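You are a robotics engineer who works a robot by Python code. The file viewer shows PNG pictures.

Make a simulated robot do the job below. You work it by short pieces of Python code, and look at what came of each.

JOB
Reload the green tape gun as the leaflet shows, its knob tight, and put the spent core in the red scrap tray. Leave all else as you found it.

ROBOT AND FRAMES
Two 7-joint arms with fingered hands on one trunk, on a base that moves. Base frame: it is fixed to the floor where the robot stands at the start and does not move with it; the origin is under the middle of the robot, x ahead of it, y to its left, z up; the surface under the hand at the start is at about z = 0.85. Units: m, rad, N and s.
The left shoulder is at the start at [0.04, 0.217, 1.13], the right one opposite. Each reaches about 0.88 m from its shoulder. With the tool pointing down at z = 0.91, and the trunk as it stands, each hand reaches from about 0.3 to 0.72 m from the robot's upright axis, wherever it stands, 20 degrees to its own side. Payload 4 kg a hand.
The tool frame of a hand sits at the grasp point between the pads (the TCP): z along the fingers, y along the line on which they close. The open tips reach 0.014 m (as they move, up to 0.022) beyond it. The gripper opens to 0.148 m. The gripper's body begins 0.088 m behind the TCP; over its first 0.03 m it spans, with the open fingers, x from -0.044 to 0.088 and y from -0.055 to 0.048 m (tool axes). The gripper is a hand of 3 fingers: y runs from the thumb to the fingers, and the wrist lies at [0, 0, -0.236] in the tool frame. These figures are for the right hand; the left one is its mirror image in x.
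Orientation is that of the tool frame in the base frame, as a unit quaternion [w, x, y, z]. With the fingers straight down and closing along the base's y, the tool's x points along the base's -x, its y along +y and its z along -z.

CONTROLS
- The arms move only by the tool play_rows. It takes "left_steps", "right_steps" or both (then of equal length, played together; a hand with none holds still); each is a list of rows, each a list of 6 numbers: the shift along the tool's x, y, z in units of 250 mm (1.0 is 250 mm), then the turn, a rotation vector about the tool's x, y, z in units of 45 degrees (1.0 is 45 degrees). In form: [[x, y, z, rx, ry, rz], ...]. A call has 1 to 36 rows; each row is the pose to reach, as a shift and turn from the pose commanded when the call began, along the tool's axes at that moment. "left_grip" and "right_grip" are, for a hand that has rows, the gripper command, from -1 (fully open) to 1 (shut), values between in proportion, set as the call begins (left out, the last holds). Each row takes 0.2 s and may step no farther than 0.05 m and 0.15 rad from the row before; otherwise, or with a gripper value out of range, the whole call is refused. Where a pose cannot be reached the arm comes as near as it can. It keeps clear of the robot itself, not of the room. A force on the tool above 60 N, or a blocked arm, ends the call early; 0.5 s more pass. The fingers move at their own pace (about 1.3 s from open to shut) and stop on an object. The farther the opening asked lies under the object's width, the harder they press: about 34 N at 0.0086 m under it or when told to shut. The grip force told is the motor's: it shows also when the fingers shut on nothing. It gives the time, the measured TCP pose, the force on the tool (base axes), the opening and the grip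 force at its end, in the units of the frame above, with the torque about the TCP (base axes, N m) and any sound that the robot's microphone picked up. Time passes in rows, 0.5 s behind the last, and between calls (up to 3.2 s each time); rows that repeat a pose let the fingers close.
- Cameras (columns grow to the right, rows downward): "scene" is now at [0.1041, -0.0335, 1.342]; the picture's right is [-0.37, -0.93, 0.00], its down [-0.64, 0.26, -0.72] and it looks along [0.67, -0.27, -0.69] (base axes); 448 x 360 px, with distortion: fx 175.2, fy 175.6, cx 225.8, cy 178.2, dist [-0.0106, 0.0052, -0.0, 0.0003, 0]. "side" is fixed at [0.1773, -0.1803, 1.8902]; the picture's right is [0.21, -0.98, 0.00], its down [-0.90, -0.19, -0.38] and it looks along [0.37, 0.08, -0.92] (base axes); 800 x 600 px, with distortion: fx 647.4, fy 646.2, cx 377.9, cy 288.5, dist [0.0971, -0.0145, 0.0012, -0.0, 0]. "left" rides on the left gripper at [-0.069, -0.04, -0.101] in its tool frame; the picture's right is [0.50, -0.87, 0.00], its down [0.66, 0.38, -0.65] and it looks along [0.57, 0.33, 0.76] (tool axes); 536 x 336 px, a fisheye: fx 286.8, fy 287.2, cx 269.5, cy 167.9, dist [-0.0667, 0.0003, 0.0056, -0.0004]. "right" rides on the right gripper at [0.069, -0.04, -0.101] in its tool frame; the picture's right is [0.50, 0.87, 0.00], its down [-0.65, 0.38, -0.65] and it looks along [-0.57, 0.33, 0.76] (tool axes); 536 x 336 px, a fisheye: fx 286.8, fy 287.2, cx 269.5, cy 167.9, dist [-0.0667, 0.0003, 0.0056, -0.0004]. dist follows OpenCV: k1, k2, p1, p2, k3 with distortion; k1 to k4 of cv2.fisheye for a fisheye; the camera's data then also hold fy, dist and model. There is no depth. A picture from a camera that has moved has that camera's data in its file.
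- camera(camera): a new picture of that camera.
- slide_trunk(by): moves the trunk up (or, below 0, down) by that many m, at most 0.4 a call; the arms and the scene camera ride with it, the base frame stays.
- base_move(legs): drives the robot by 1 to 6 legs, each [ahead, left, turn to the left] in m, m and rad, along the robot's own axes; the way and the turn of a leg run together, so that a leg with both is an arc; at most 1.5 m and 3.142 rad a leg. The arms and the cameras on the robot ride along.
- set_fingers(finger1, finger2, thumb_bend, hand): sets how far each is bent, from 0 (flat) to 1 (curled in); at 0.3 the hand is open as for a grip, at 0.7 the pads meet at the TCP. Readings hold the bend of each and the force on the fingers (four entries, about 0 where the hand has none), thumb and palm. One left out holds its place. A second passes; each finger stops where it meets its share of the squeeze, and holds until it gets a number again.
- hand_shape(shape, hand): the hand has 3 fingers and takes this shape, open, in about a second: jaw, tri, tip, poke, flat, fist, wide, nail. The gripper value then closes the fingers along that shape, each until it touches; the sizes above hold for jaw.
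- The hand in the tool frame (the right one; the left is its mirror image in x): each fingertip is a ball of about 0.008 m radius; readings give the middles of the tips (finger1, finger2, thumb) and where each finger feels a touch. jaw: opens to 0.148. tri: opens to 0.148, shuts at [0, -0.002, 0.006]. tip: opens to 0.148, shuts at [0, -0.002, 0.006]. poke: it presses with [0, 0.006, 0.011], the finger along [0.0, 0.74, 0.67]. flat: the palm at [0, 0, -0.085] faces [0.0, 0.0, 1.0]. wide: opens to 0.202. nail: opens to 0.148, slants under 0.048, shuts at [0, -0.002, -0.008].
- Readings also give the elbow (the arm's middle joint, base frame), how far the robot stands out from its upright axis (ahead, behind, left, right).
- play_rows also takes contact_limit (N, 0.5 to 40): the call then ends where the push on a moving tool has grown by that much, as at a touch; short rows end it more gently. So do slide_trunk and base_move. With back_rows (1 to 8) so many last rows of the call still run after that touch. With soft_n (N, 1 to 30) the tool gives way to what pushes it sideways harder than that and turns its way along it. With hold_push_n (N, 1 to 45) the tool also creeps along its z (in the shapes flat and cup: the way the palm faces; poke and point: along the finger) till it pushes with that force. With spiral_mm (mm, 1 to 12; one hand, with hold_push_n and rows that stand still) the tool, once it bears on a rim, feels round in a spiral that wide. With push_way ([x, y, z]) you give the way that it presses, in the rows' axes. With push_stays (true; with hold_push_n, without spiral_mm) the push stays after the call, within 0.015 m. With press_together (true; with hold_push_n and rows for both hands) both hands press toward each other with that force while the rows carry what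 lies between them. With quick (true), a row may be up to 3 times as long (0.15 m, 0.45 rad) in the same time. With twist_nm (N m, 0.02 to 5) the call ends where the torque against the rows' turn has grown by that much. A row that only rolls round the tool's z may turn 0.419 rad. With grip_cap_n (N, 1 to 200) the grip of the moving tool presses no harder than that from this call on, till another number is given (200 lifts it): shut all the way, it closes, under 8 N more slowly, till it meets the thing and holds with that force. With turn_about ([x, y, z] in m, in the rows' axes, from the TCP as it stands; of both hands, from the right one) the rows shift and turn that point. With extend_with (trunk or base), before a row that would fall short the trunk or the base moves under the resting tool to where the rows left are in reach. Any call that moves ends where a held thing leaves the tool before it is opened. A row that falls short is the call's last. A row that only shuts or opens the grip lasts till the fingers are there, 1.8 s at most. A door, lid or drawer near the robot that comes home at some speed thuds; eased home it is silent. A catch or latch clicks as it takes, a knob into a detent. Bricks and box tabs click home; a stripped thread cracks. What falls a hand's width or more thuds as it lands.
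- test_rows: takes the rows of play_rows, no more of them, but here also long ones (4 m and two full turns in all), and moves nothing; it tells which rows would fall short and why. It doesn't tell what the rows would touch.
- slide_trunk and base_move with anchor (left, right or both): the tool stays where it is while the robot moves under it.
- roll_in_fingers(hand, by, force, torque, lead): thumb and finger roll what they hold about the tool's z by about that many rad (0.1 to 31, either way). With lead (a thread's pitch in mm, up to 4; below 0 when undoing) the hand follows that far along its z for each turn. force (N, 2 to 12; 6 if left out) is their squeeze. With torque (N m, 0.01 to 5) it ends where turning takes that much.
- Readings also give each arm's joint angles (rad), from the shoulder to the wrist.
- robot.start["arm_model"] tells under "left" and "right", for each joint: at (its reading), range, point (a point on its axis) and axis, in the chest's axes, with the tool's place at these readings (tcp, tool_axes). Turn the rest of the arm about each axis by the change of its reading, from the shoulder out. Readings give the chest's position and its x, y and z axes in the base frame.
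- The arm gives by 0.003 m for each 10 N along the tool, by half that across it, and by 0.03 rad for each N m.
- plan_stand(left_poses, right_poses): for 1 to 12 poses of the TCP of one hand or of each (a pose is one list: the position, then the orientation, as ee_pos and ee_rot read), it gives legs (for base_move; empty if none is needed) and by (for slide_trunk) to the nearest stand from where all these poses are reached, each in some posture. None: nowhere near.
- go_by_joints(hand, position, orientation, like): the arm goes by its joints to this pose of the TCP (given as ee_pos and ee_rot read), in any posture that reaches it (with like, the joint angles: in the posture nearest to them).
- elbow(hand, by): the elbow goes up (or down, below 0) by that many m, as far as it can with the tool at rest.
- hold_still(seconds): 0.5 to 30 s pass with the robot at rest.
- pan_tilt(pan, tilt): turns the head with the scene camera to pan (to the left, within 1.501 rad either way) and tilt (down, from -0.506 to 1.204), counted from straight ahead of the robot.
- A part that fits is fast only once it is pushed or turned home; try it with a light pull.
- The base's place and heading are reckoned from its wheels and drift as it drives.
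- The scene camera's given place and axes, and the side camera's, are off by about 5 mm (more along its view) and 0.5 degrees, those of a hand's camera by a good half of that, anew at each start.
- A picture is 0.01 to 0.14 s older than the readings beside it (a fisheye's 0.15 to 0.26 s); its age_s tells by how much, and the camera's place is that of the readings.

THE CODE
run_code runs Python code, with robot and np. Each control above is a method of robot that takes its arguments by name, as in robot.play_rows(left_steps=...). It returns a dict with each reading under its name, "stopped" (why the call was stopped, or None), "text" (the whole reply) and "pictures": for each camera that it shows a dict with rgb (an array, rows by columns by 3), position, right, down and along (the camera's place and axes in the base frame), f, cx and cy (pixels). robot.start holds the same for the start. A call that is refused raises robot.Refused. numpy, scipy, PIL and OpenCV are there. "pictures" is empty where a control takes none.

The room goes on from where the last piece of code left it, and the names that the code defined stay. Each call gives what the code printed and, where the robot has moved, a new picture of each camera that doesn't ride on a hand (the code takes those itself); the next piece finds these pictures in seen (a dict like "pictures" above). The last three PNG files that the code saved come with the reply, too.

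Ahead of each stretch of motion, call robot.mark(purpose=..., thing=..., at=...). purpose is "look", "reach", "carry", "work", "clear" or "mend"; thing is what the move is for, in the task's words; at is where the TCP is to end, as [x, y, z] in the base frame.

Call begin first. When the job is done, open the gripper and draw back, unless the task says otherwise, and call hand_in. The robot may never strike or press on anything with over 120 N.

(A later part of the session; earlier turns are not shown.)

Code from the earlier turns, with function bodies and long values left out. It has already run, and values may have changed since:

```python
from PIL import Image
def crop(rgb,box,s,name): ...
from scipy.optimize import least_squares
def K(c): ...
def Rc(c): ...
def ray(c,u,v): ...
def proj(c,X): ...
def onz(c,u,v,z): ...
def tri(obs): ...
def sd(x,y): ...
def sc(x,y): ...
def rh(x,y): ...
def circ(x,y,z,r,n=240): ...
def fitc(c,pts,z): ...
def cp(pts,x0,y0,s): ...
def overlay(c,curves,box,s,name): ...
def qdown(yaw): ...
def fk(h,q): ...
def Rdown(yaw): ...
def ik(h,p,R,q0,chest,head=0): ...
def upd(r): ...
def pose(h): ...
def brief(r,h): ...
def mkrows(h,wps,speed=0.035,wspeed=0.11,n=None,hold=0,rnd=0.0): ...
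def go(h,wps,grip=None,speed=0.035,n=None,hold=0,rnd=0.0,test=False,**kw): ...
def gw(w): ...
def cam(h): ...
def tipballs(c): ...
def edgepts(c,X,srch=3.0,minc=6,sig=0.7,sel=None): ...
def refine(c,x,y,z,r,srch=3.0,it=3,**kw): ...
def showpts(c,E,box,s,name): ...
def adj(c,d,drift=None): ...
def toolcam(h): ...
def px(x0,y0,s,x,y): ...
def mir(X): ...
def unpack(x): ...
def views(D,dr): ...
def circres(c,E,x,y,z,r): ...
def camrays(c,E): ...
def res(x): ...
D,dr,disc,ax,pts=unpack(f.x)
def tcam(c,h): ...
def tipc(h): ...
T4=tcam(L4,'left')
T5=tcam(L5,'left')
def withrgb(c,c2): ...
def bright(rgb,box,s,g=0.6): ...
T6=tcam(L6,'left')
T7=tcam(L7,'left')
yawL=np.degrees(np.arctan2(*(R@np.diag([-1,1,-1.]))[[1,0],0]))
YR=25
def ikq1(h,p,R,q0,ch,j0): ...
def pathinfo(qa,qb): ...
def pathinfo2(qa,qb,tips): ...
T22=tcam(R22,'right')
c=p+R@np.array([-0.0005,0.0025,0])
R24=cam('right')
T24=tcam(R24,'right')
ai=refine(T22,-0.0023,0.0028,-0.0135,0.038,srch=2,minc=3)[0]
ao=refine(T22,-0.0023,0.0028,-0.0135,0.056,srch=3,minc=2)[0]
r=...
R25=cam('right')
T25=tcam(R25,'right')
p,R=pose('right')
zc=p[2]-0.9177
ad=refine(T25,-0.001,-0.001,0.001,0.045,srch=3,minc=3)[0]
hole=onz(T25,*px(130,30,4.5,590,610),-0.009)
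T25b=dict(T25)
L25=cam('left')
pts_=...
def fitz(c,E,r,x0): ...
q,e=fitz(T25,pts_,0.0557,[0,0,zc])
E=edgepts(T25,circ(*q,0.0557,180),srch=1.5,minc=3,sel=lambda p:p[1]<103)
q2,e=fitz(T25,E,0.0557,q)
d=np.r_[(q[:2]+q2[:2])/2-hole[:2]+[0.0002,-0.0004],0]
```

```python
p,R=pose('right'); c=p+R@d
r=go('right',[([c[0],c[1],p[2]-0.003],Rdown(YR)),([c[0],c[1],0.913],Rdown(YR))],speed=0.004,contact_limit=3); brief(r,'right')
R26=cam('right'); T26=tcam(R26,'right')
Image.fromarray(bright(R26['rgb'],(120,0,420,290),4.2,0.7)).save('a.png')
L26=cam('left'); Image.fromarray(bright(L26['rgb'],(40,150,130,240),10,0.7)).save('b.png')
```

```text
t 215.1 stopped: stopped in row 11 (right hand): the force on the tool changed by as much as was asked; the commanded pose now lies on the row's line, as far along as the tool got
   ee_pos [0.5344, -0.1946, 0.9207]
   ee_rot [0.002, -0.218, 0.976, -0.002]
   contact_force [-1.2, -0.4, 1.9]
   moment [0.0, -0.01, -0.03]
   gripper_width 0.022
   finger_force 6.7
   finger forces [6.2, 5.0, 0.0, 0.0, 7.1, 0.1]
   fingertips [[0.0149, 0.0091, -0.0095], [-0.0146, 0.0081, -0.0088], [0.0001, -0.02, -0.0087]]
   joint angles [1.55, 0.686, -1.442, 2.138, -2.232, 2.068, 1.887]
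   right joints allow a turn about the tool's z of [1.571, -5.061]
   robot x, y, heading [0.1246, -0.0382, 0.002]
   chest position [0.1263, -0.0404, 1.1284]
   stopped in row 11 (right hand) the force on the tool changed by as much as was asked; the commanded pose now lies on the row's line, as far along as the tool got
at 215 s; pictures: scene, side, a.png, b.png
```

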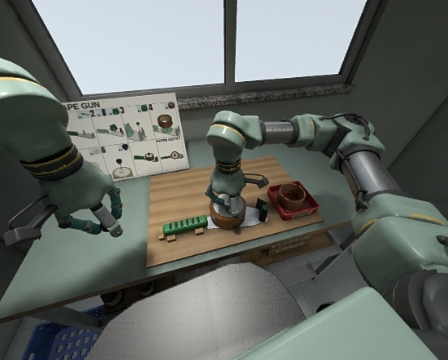

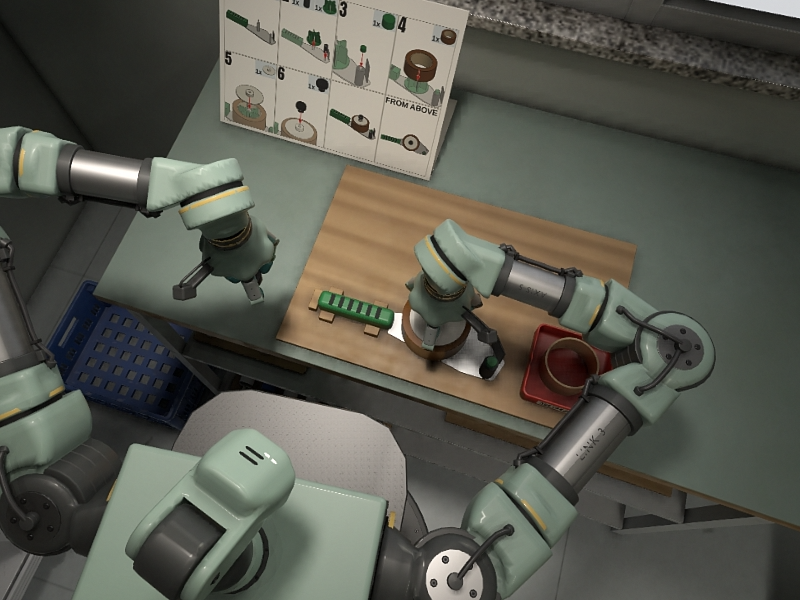

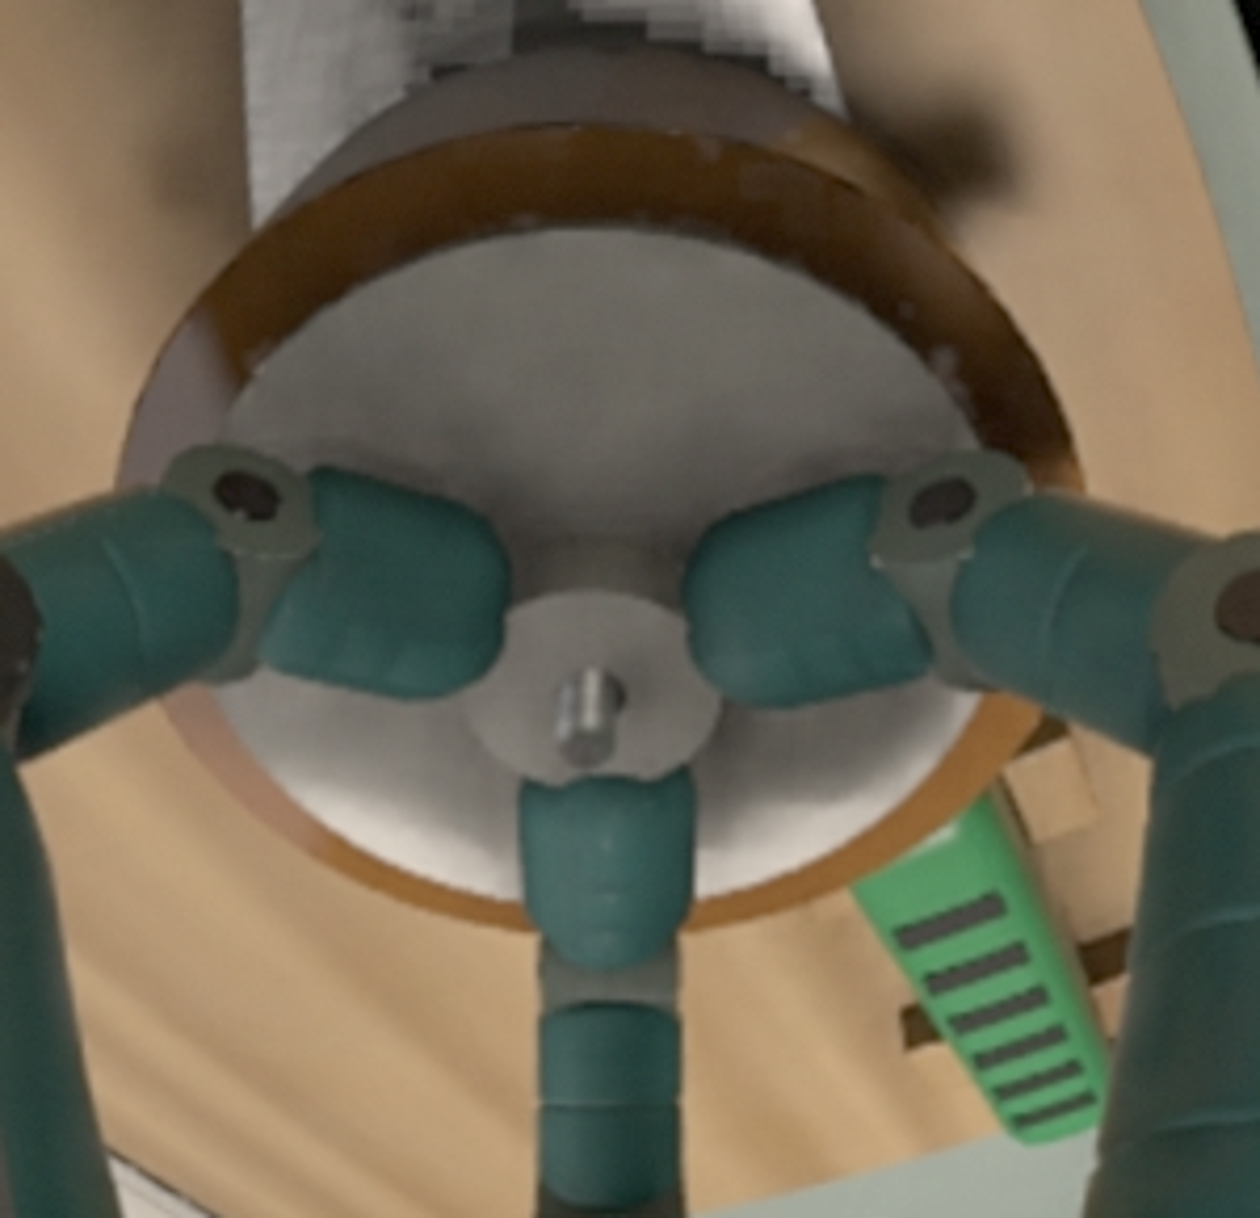

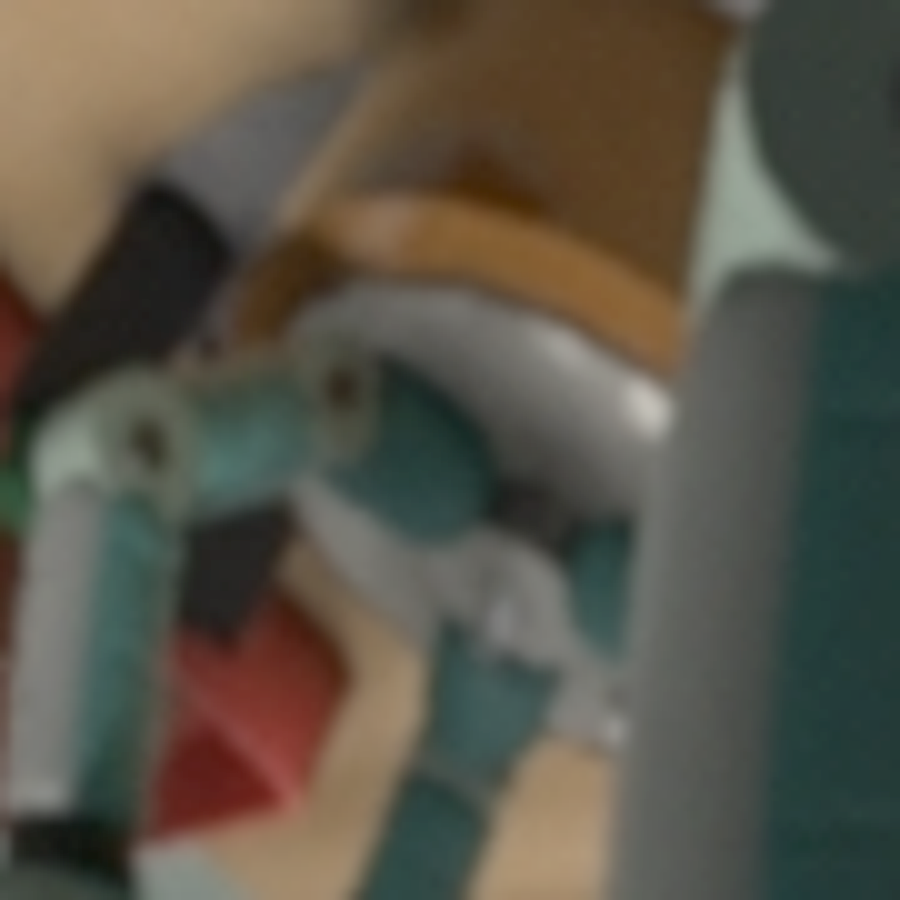

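```python
TR=adj(toolcam('right'),D['right'])
for pk in ([0.52,-0.41,0.99],[0.49,-0.41,0.99],[0.47,-0.41,0.99]):
    print(pk,proj(TR,[Rdown(YR).T@(np.array([0.535,-0.195,0.94])-pk)]))
p,R=pose('right')
robot.mark(purpose='clear',thing='flange disc',at=[0.49,-0.41,0.99])
rows=[[0,0,0,0,0,0]]*2+[[0,0,-z/0.25,0,0,0] for z in (0.004,0.016,0.036,0.055)]
r=upd(robot.play_rows(right_steps=rows,right_grip=gw(0.042))); print(r['stopped'],r['right_ee_pos'],r['right_gripper_width'],r['right_contact_force'])
robot.mark(purpose='carry',thing='knob (onto the stud)',at=[0.534,-0.196,0.958])
n=16
rr=mkrows('right',[([0.52,-0.26,0.995],Rdown(YR)),([0.49,-0.41,0.99],Rdown(YR))],n=10,rnd=0.8); rr+= [rr[-1]]*(n-10)
rl=mkrows('left',[([0.53,-0.16,1.01],Rdown(yawL)),([0.534,-0.196,0.995],Rdown(yawL)),([0.534,-0.196,0.967],Rdown(yawL))],n=n-1,rnd=0.5,hold=1)
print(robot.test_rows(left_steps=rl,right_steps=rr)['text'])
r=upd(robot.play_rows(left_steps=rl,right_steps=rr)); brief(r,'left'); print(r['right_ee_pos'])
L27=cam('left'); T27=tcam(L27,'left'); R27=cam('right')
Image.fromarray(bright(L27['rgb'],(120,0,420,280),4.2,0.7)).save('a.png')
Image.fromarray(bright(R27['rgb'],(270,150,420,300),7,0.7)).save('b.png')
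```

```text
[0.52, -0.41, 0.99] [[367.6582 258.1569]]
[0.49, -0.41, 0.99] [[343.4304 267.515 ]]
[0.47, -0.41, 0.99] [[327.7257 273.1468]]
None [0.5326, -0.1953, 0.9743] 0.0405 [0.7, 0.2, 0.6]
every row is in reach
left fingertips at the last pose, as now bent (base frame): [[0.517, -0.209, 0.962], [0.555, -0.207, 0.963], [0.534, -0.176, 0.963]]
right fingertips at the last pose, as now bent (base frame): [[0.461, -0.406, 0.999], [0.506, -0.386, 0.998], [0.502, -0.436, 0.998]]
t 222.0 stopped: None
   ee_pos [0.5355, -0.1998, 0.9677]
   ee_rot [-0.001, 1.0, 0.024, 0.001]
   contact_force [0.4, -0.5, -0.9]
   moment [0.02, 0.02, 0.04]
   gripper_width 0.0287
   finger_force 5.3
   finger forces [4.7, 4.3, 0.0, 0.0, 4.7, 0.0]
   fingertips [[-0.0187, 0.0107, 0.0061], [0.0186, 0.0109, 0.0056], [-0.0001, -0.021, 0.0071]]
   joint angles [1.937, -0.195, -1.773, 1.426, -1.662, 1.634, 2.672]
   left joints allow a turn about the tool's z of [5.585, -0.349]
   right joints allow a turn about the tool's z of [2.094, -4.363]
   robot x, y, heading [0.1246, -0.0382, 0.002]
   chest position [0.1267, -0.0435, 1.1291]
[0.4884, -0.4112, 0.9907]
at 222 s; pictures: scene, side, a.png, b.png
```

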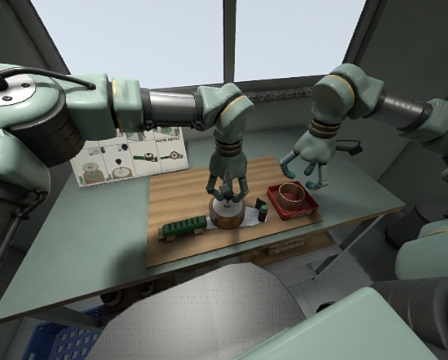

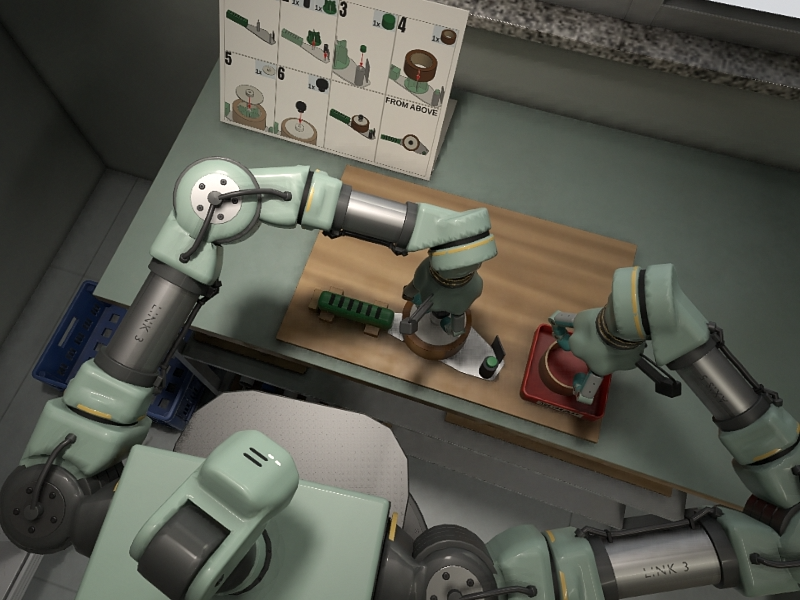

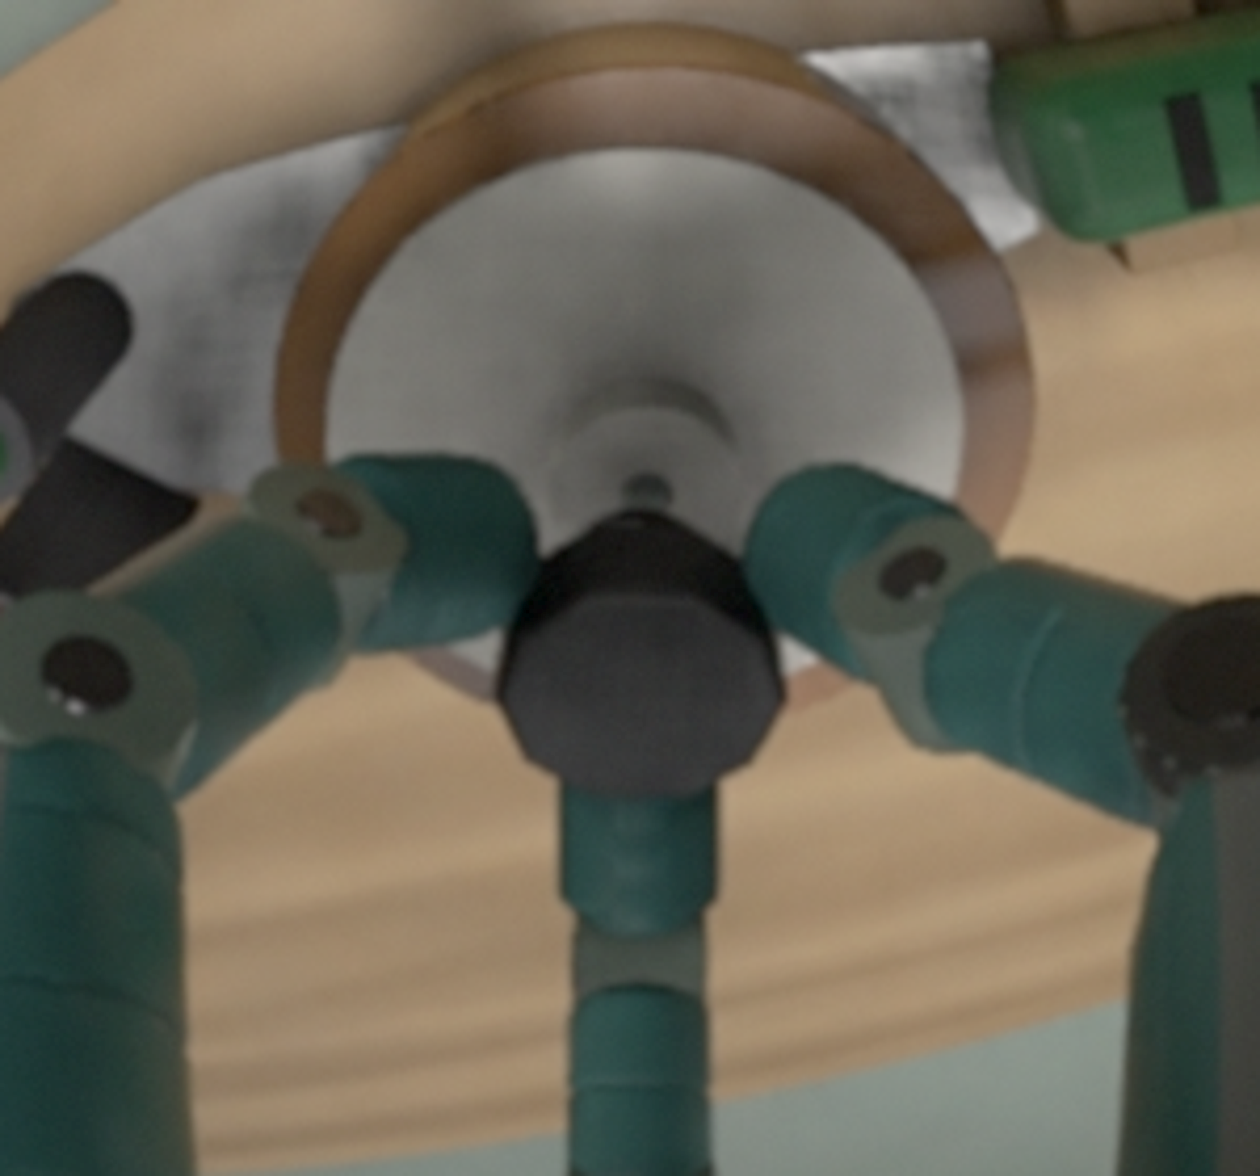

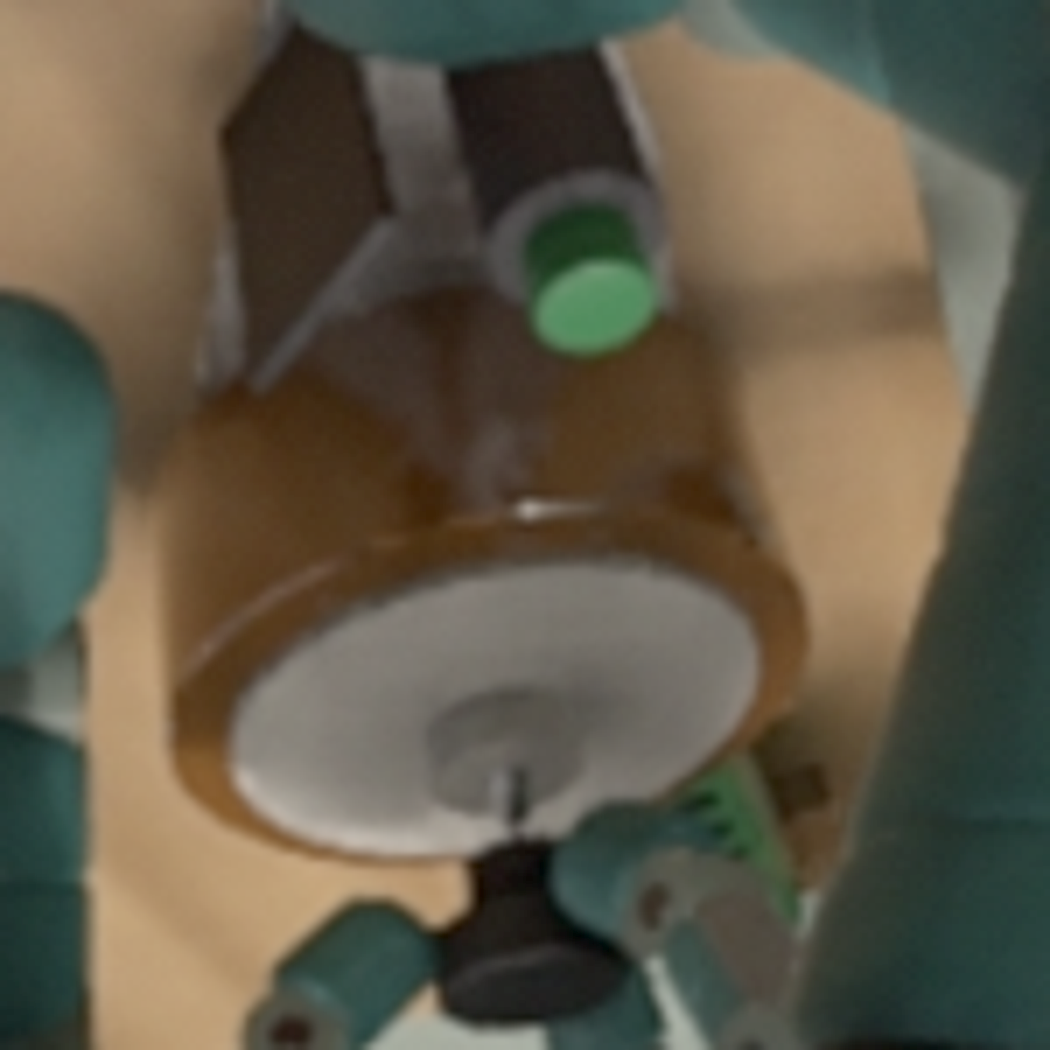

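```python
L27=cam('left'); T27=tcam(L27,'left')
def discfit(T,z0,sel=None):
    a,E=refine(T,0,0,z0,0.0455,srch=5,minc=2.5,sel=sel); return a,fitz(T,E,0.0453,[a[0],a[1],z0])[0],len(E)
sel=lambda p:p[1]<108
for nm,T,z in (('T4',T4,0.034),('T5',T5,0.0355),('T6',T6,0.039),('T7',T7,0.0445),('T27',T27,0.051)):
    print(nm,discfit(T,z,sel))
kt7=cp([(431,575),(460,640),(540,682),(620,680),(680,645),(707,585),(570,482)],130,20,4)
kt27=cp([(499,690),(525,752),(600,795),(680,795),(752,758),(785,697),(640,590)],120,0,4.2)
print('knob',fitc(T7,kt7,0.0)[0],fitc(T27,kt27,0.0)[0])
st=onz(T27,*px(120,0,4.2,646,494),0.041); print('stud foot',st)
a=discfit(T27,0.051,sel)[0]
T27b=dict(T27); T27b['rgb']=((L27['rgb']/255.)**0.65*255).astype(np.uint8)
overlay(T27b,[circ(*a[:2],0.051,a[2],90),circ(*a[:2],0.041,0.013,40),circ(*a[:2],0.041,0.0035,20),circ(0,0,0,0.015,60)],(170,20,380,200),6,'a.png')
```

```text
T4 (array([0.0007, 0.0006, 0.0458]), array([-0.0001,  0.0001,  0.0323]), 31)
T5 (array([0.0016, 0.0014, 0.0457]), array([0.001 , 0.0011, 0.0344]), 35)
T6 (array([0.0007, 0.001 , 0.0455]), array([0.0004, 0.0008, 0.0384]), 37)
T7 (array([0.0012, 0.0016, 0.0453]), array([0.0011, 0.0016, 0.0444]), 38)
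T27 (array([ 0.0008, -0.    ,  0.0459]), array([-0.    , -0.0005,  0.0492]), 44)
knob [0.0023 0.0016 0.0153] [0.002  0.0014 0.015 ]
stud foot [ 0.0007 -0.0001  0.041 ]
at 222 s; pictures: a.png
```

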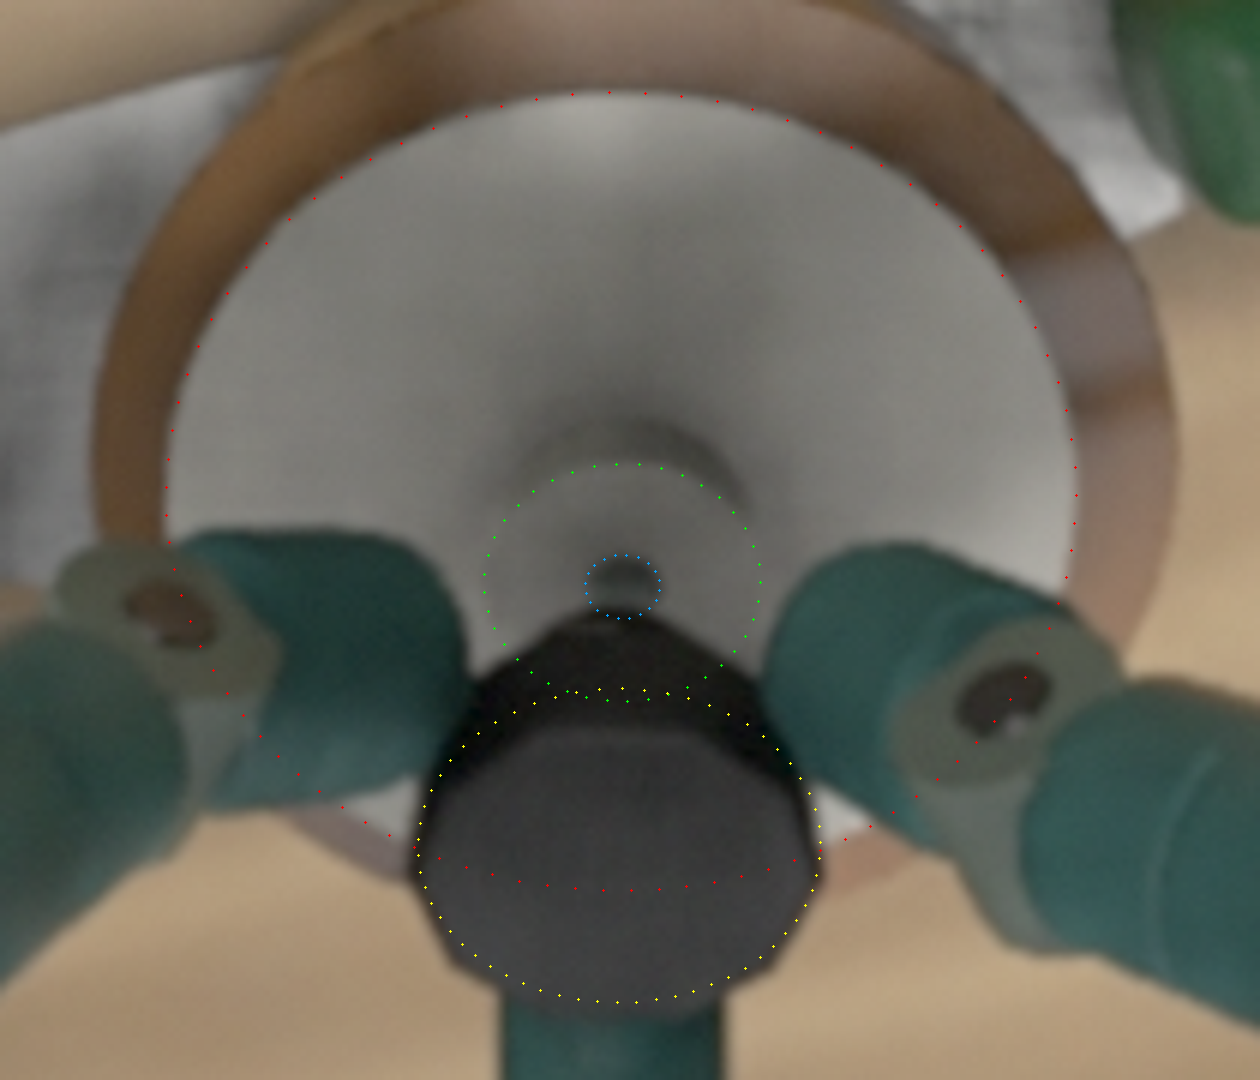

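```python
p,R=pose('left'); KN2=(p,R)
dx,dy=-0.0005,-0.0012
rows=[[dx/0.25,dy/0.25,z/0.25,0,0,0] for z in (0.002,0.005,0.007,0.009,0.0105,0.012,0.0135,0.015)]
r=upd(robot.play_rows(left_steps=rows,contact_limit=2.5)); brief(r,'left')
L28=cam('left'); T28=tcam(L28,'left'); R28=cam('right')
print(discfit(T28,0.039,sel))
Image.fromarray(bright(L28['rgb'],(120,0,420,280),4.2,0.7)).save('a.png')
Image.fromarray(bright(R28['rgb'],(295,225,395,305),10,0.7)).save('b.png')
```

```text
t 224.0 stopped: stopped in row 7 (left hand): the force on the tool changed by as much as was asked; the commanded pose now lies on the row's line, as far along as the tool got
   ee_pos [0.5337, -0.1974, 0.9548]
   ee_rot [-0.001, 1.0, 0.024, 0.001]
   contact_force [-0.2, -0.2, -1.2]
   moment [-0.04, 0.0, 0.01]
   gripper_width 0.0287
   finger_force 5.3
   finger forces [4.6, 4.6, 0.1, 0.0, 4.6, 0.1]
   fingertips [[-0.0187, 0.0107, 0.0061], [0.0185, 0.0107, 0.0055], [-0.0001, -0.021, 0.0071]]
   joint angles [1.916, -0.192, -1.784, 1.445, -1.676, 1.613, 2.697]
   left joints allow a turn about the tool's z of [5.585, -0.349]
   robot x, y, heading [0.1246, -0.0382, 0.002]
   chest position [0.1269, -0.0434, 1.1291]
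   stopped in row 7 (left hand) the force on the tool changed by as much as was asked; the commanded pose now lies on the row's line, as far along as the tool got
(array([0.0016, 0.0012, 0.0459]), array([0.0006, 0.0006, 0.037 ]), 39)
at 224 s; pictures: scene, side, a.png, b.png
```

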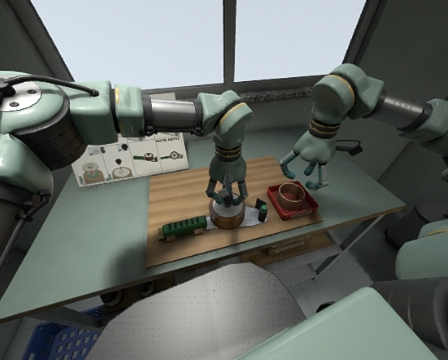

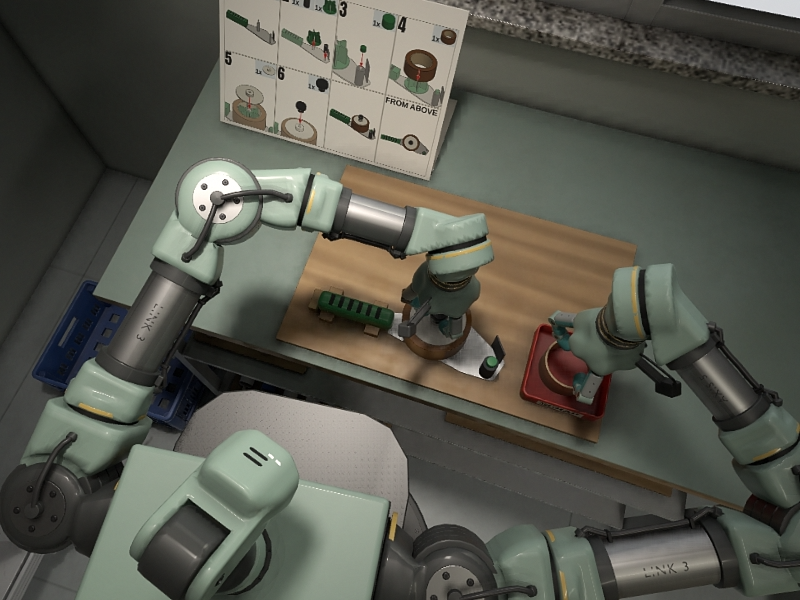

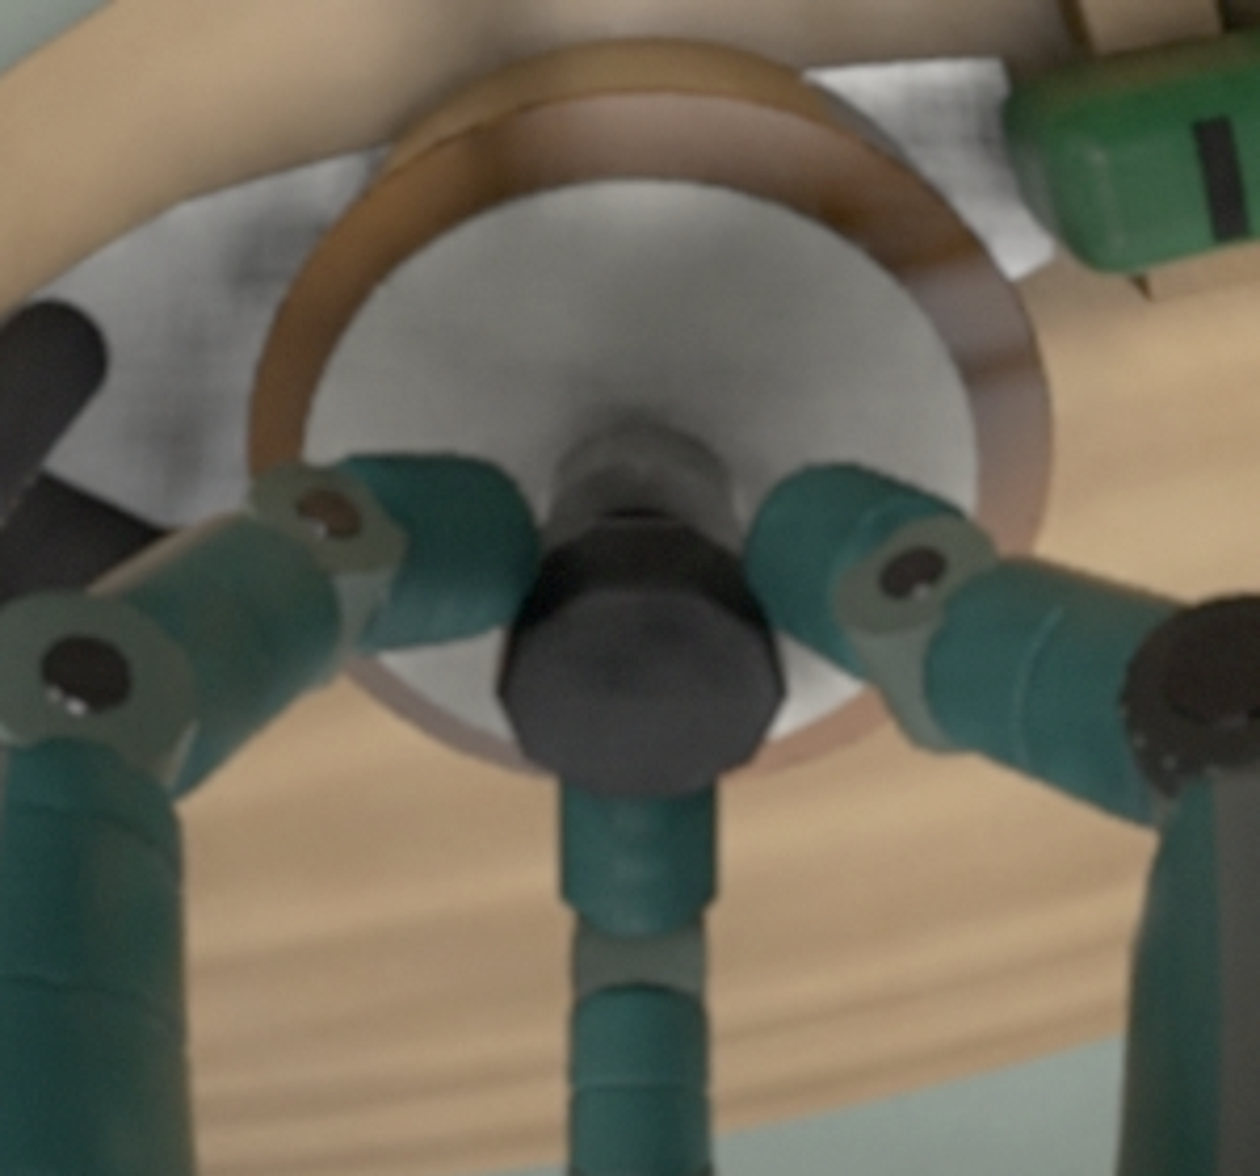

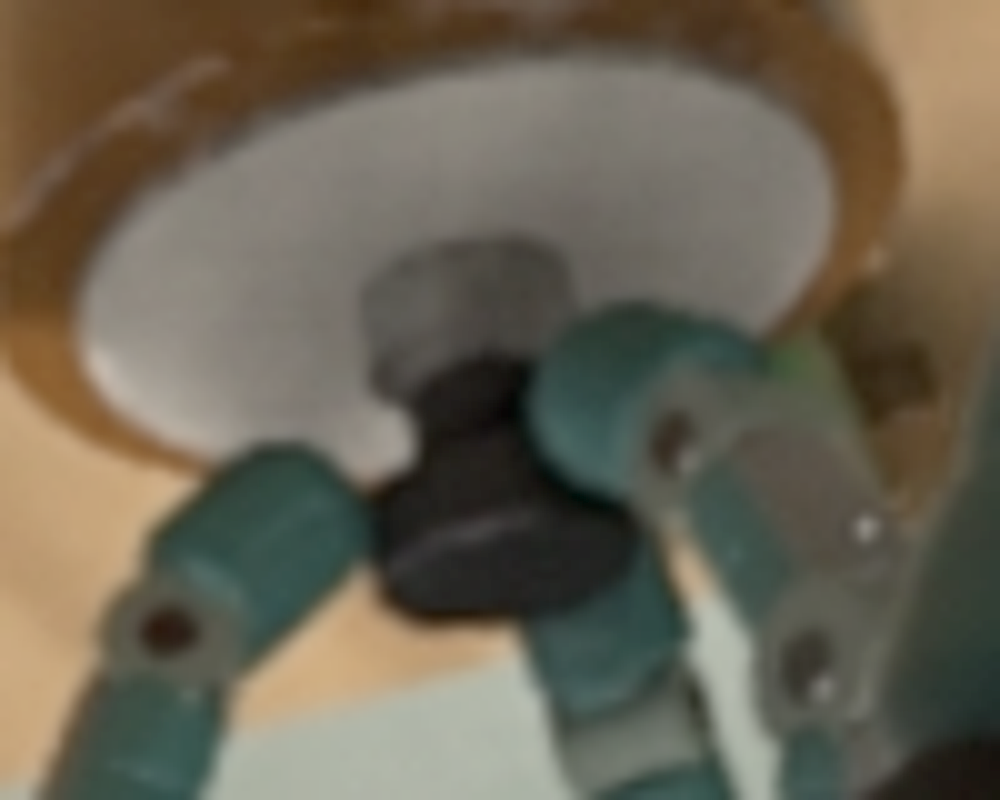

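```python
def turnrows(ang,step=0.36):
    n=int(np.ceil(abs(ang)/step*1.15)); u=np.arange(1,n+1)/n; s=0.7*u+0.3*(3*u*u-2*u**3)
    return [[0,0,0,0,0,float(a/(np.pi/4))] for a in ang*s]
def yaw(h='left'):
    R=pose(h)[1]@np.diag([-1,1,-1.]); return np.arctan2(R[1,0],R[0,0])
robot.mark(purpose='work',thing='knob (screw on)',at=[0.5337,-0.1974,0.954])
y0=yaw(); TOT=0
r=upd(robot.play_rows(left_steps=turnrows(5.1),hold_push_n=2.5,twist_nm=0.15)); brief(r,'left')
TOT+=(y0-yaw())%(2*np.pi); print('turned',TOT)
L29=cam('left'); T29=tcam(L29,'left'); R29=cam('right')
print(discfit(T29,0.037,sel))
Image.fromarray(bright(L29['rgb'],(120,0,420,280),4.2,0.7)).save('a.png')
Image.fromarray(np.hstack([bright(c['rgb'],(310,235,380,300),10,0.7) for c in (R28,R29)])).save('b.png')
```

```text
t 228.1 stopped: None
   ee_pos [0.5335, -0.1969, 0.9541]
   ee_rot [0.001, 0.816, 0.578, -0.002]
   contact_force [-0.6, -1.5, 0.0]
   moment [-0.04, 0.0, 0.03]
   gripper_width 0.0288
   finger_force 8.0
   finger forces [7.2, 6.0, 0.0, 0.0, 7.2, 0.0]
   fingertips [[-0.0192, 0.0095, 0.0059], [0.018, 0.011, 0.0046], [-0.0001, -0.021, 0.0071]]
   joint angles [1.96, -0.199, -1.843, 1.447, -1.581, 1.532, -2.4]
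   left joints allow a turn about the tool's z of [0.524, -5.411]
   robot x, y, heading [0.1246, -0.0382, 0.002]
   chest position [0.1265, -0.0436, 1.1291]
turned 5.098578720036157
(array([0.0009, 0.0008, 0.0455]), array([0.0006, 0.0006, 0.0363]), 38)
at 228 s; pictures: scene, side, a.png, b.png
```

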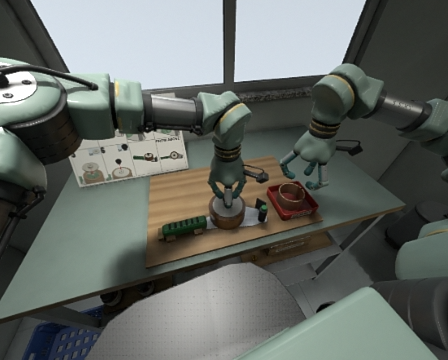

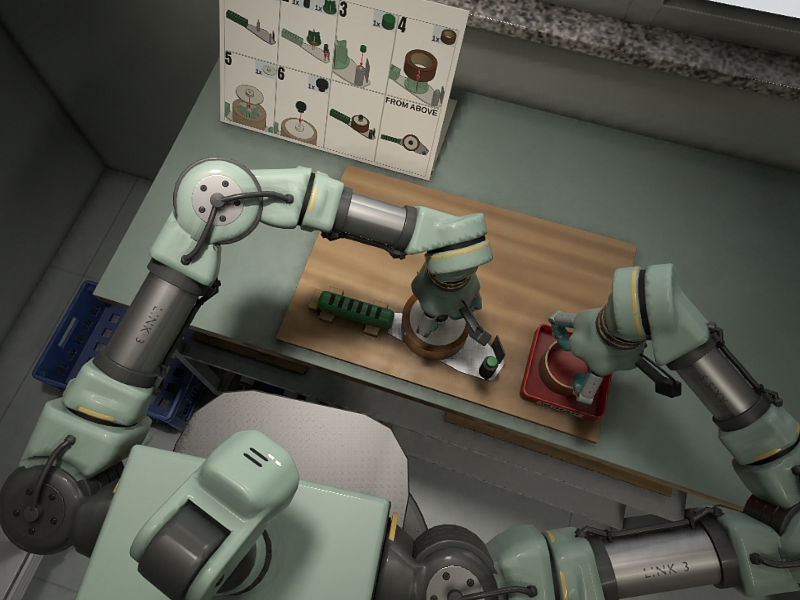

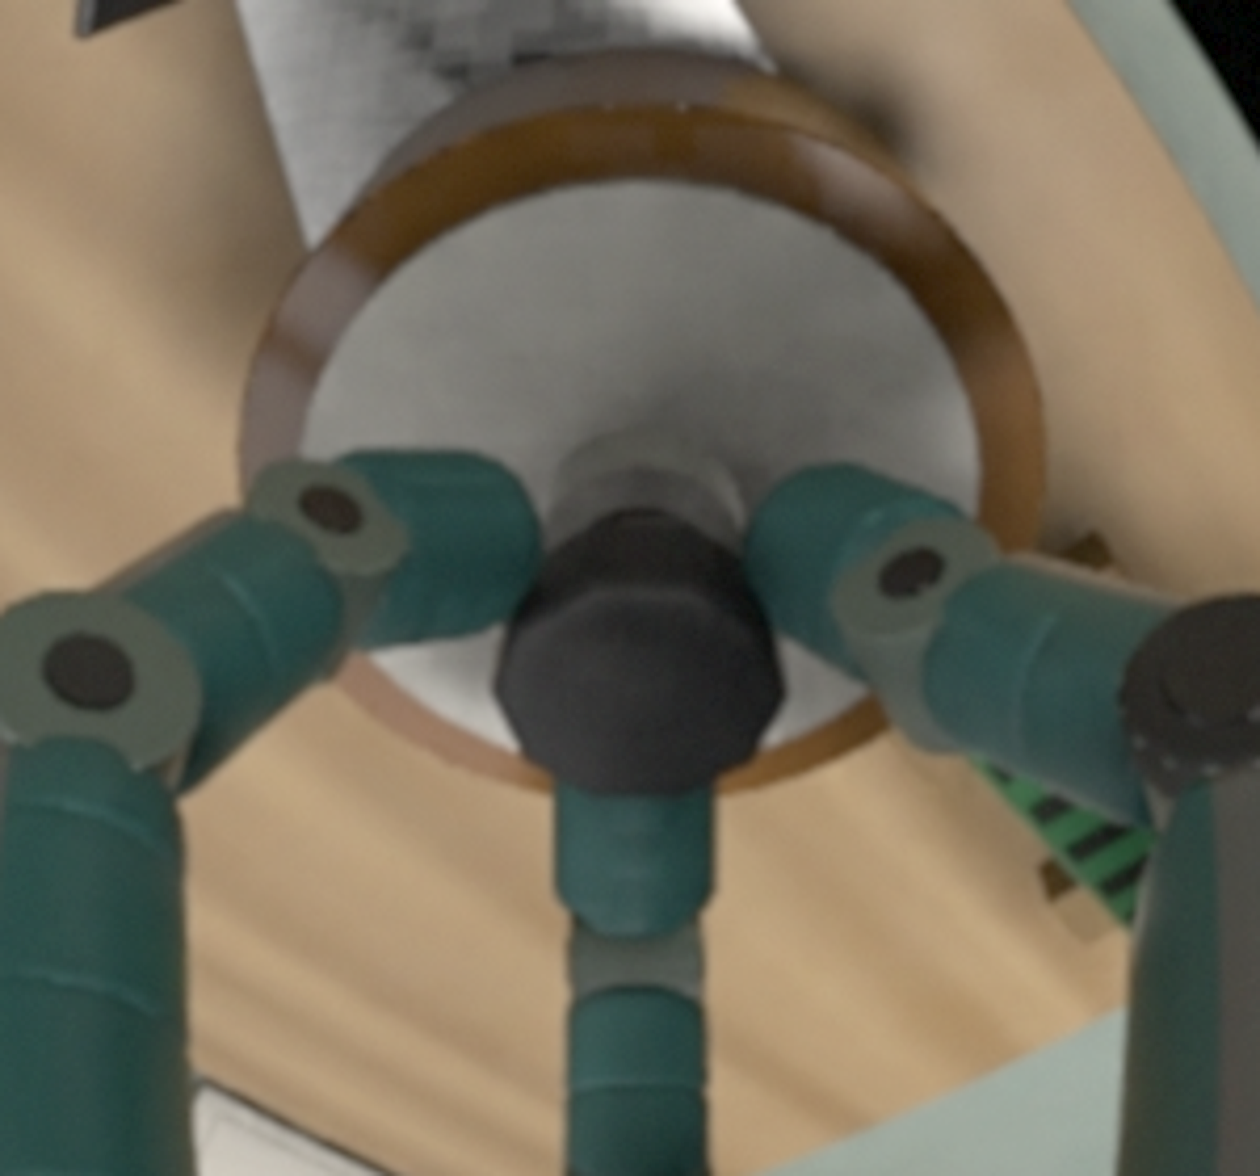

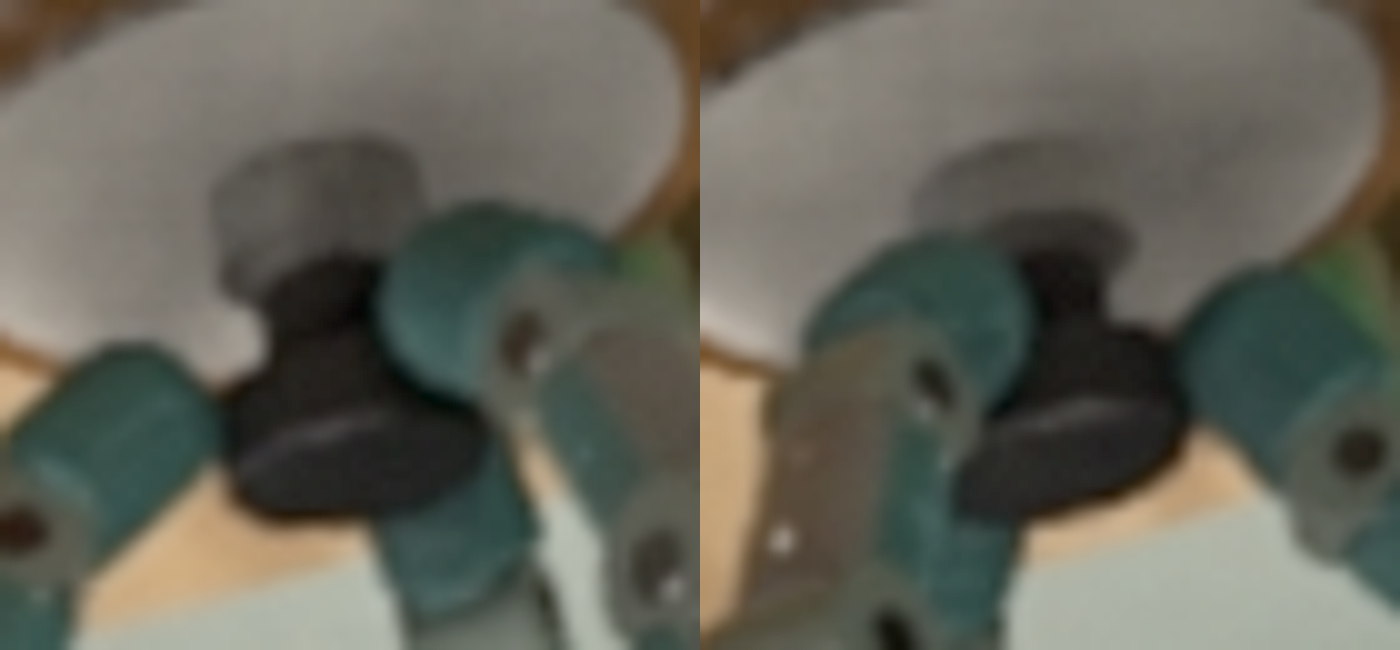

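```python
z0=pose('left')[0][2]
r=upd(robot.play_rows(left_steps=[[0,0,-z/0.25,0,0,0] for z in (0.0005,0.001,0.0015,0.002,0.0025)],contact_limit=2.5)); print('pull:',r['stopped'],z0,r['left_ee_pos'],r['left_contact_force'])
Lp=cam('left'); print(discfit(tcam(Lp,'left'),0.037,sel))
held=r['stopped'] is not None
def stroke(ang=5.1,step=0.36,tw=0.15,cap=8,back=None):
    global TOT
    back=ang if back is None else back
    r=upd(robot.play_rows(left_steps=[[0,0,0,0,0,0]]+turnrows(-back,0.39),left_grip=gw(0.042)))
    if r['stopped']: print('back',r['stopped']); return r
    r=upd(robot.play_rows(left_steps=[[0,0,0,0,0,0]],left_grip=1,grip_cap_n=cap))
    g=(r['left_gripper_width'],r['left_finger forces'],tipc('left')[0].round(4),r['left_contact_force'])
    y0=yaw()
    r=upd(robot.play_rows(left_steps=turnrows(ang,step),hold_push_n=2,twist_nm=tw))
    d=(y0-yaw()+0.3)%(2*np.pi)-0.3; TOT+=d
    L=cam('left'); f=discfit(tcam(L,'left'),0.035,sel)[1]
    print('grip',g,'\n  turned',round(d,2),'total',round(TOT,2),r['stopped'],r['left_ee_pos'],'F',r['left_contact_force'],'M',r['left_moment'],'disc',f,[ (k,v) for k,v in r.items() if 'sound' in k])
    return r
if held:
    for i in range(2):
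        r=stroke()
        if r['stopped']: break
L30=cam('left'); R30=cam('right')
Image.fromarray(bright(L30['rgb'],(120,0,420,280),4.2,0.7)).save('a.png')
Image.fromarray(np.hstack([bright(c['rgb'],(310,235,380,300),10,0.7) for c in (R29,R30)])).save('b.png')
```

```text
pull: stopped in row 5 (left hand): the force on the tool changed by as much as was asked; the commanded pose now lies on the row's line, as far along as the tool got 0.9541 [0.5334, -0.197, 0.9542] [-0.4, -0.6, -0.5]
(array([0.0011, 0.0007, 0.0455]), array([0.0008, 0.0006, 0.0365]), 38)
grip (0.0271, [5.7, 4.9, 0.0, 0.1, 5.7, 0.0], array([0.0005, 0.0004, 0.0059]), [0.8, 0.5, -0.3]) 
  turned 5.1 total 10.2 None [0.5327, -0.1966, 0.952] F [0.5, -1.9, 2.9] M [-0.03, -0.01, 0.05] disc [0.0008 0.0006 0.0353] []
grip (0.0306, [6.3, 6.8, 0.0, 0.1, 6.3, 0.1], array([ 0.0014, -0.0007,  0.0047]), [-0.4, -0.4, -0.5]) 
  turned 5.1 total 15.3 None [0.5338, -0.1982, 0.9502] F [1.0, -1.1, 2.8] M [0.03, -0.01, 0.05] disc [0.0013 0.0006 0.033 ] []
at 250 s; pictures: scene, side, a.png, b.png
```

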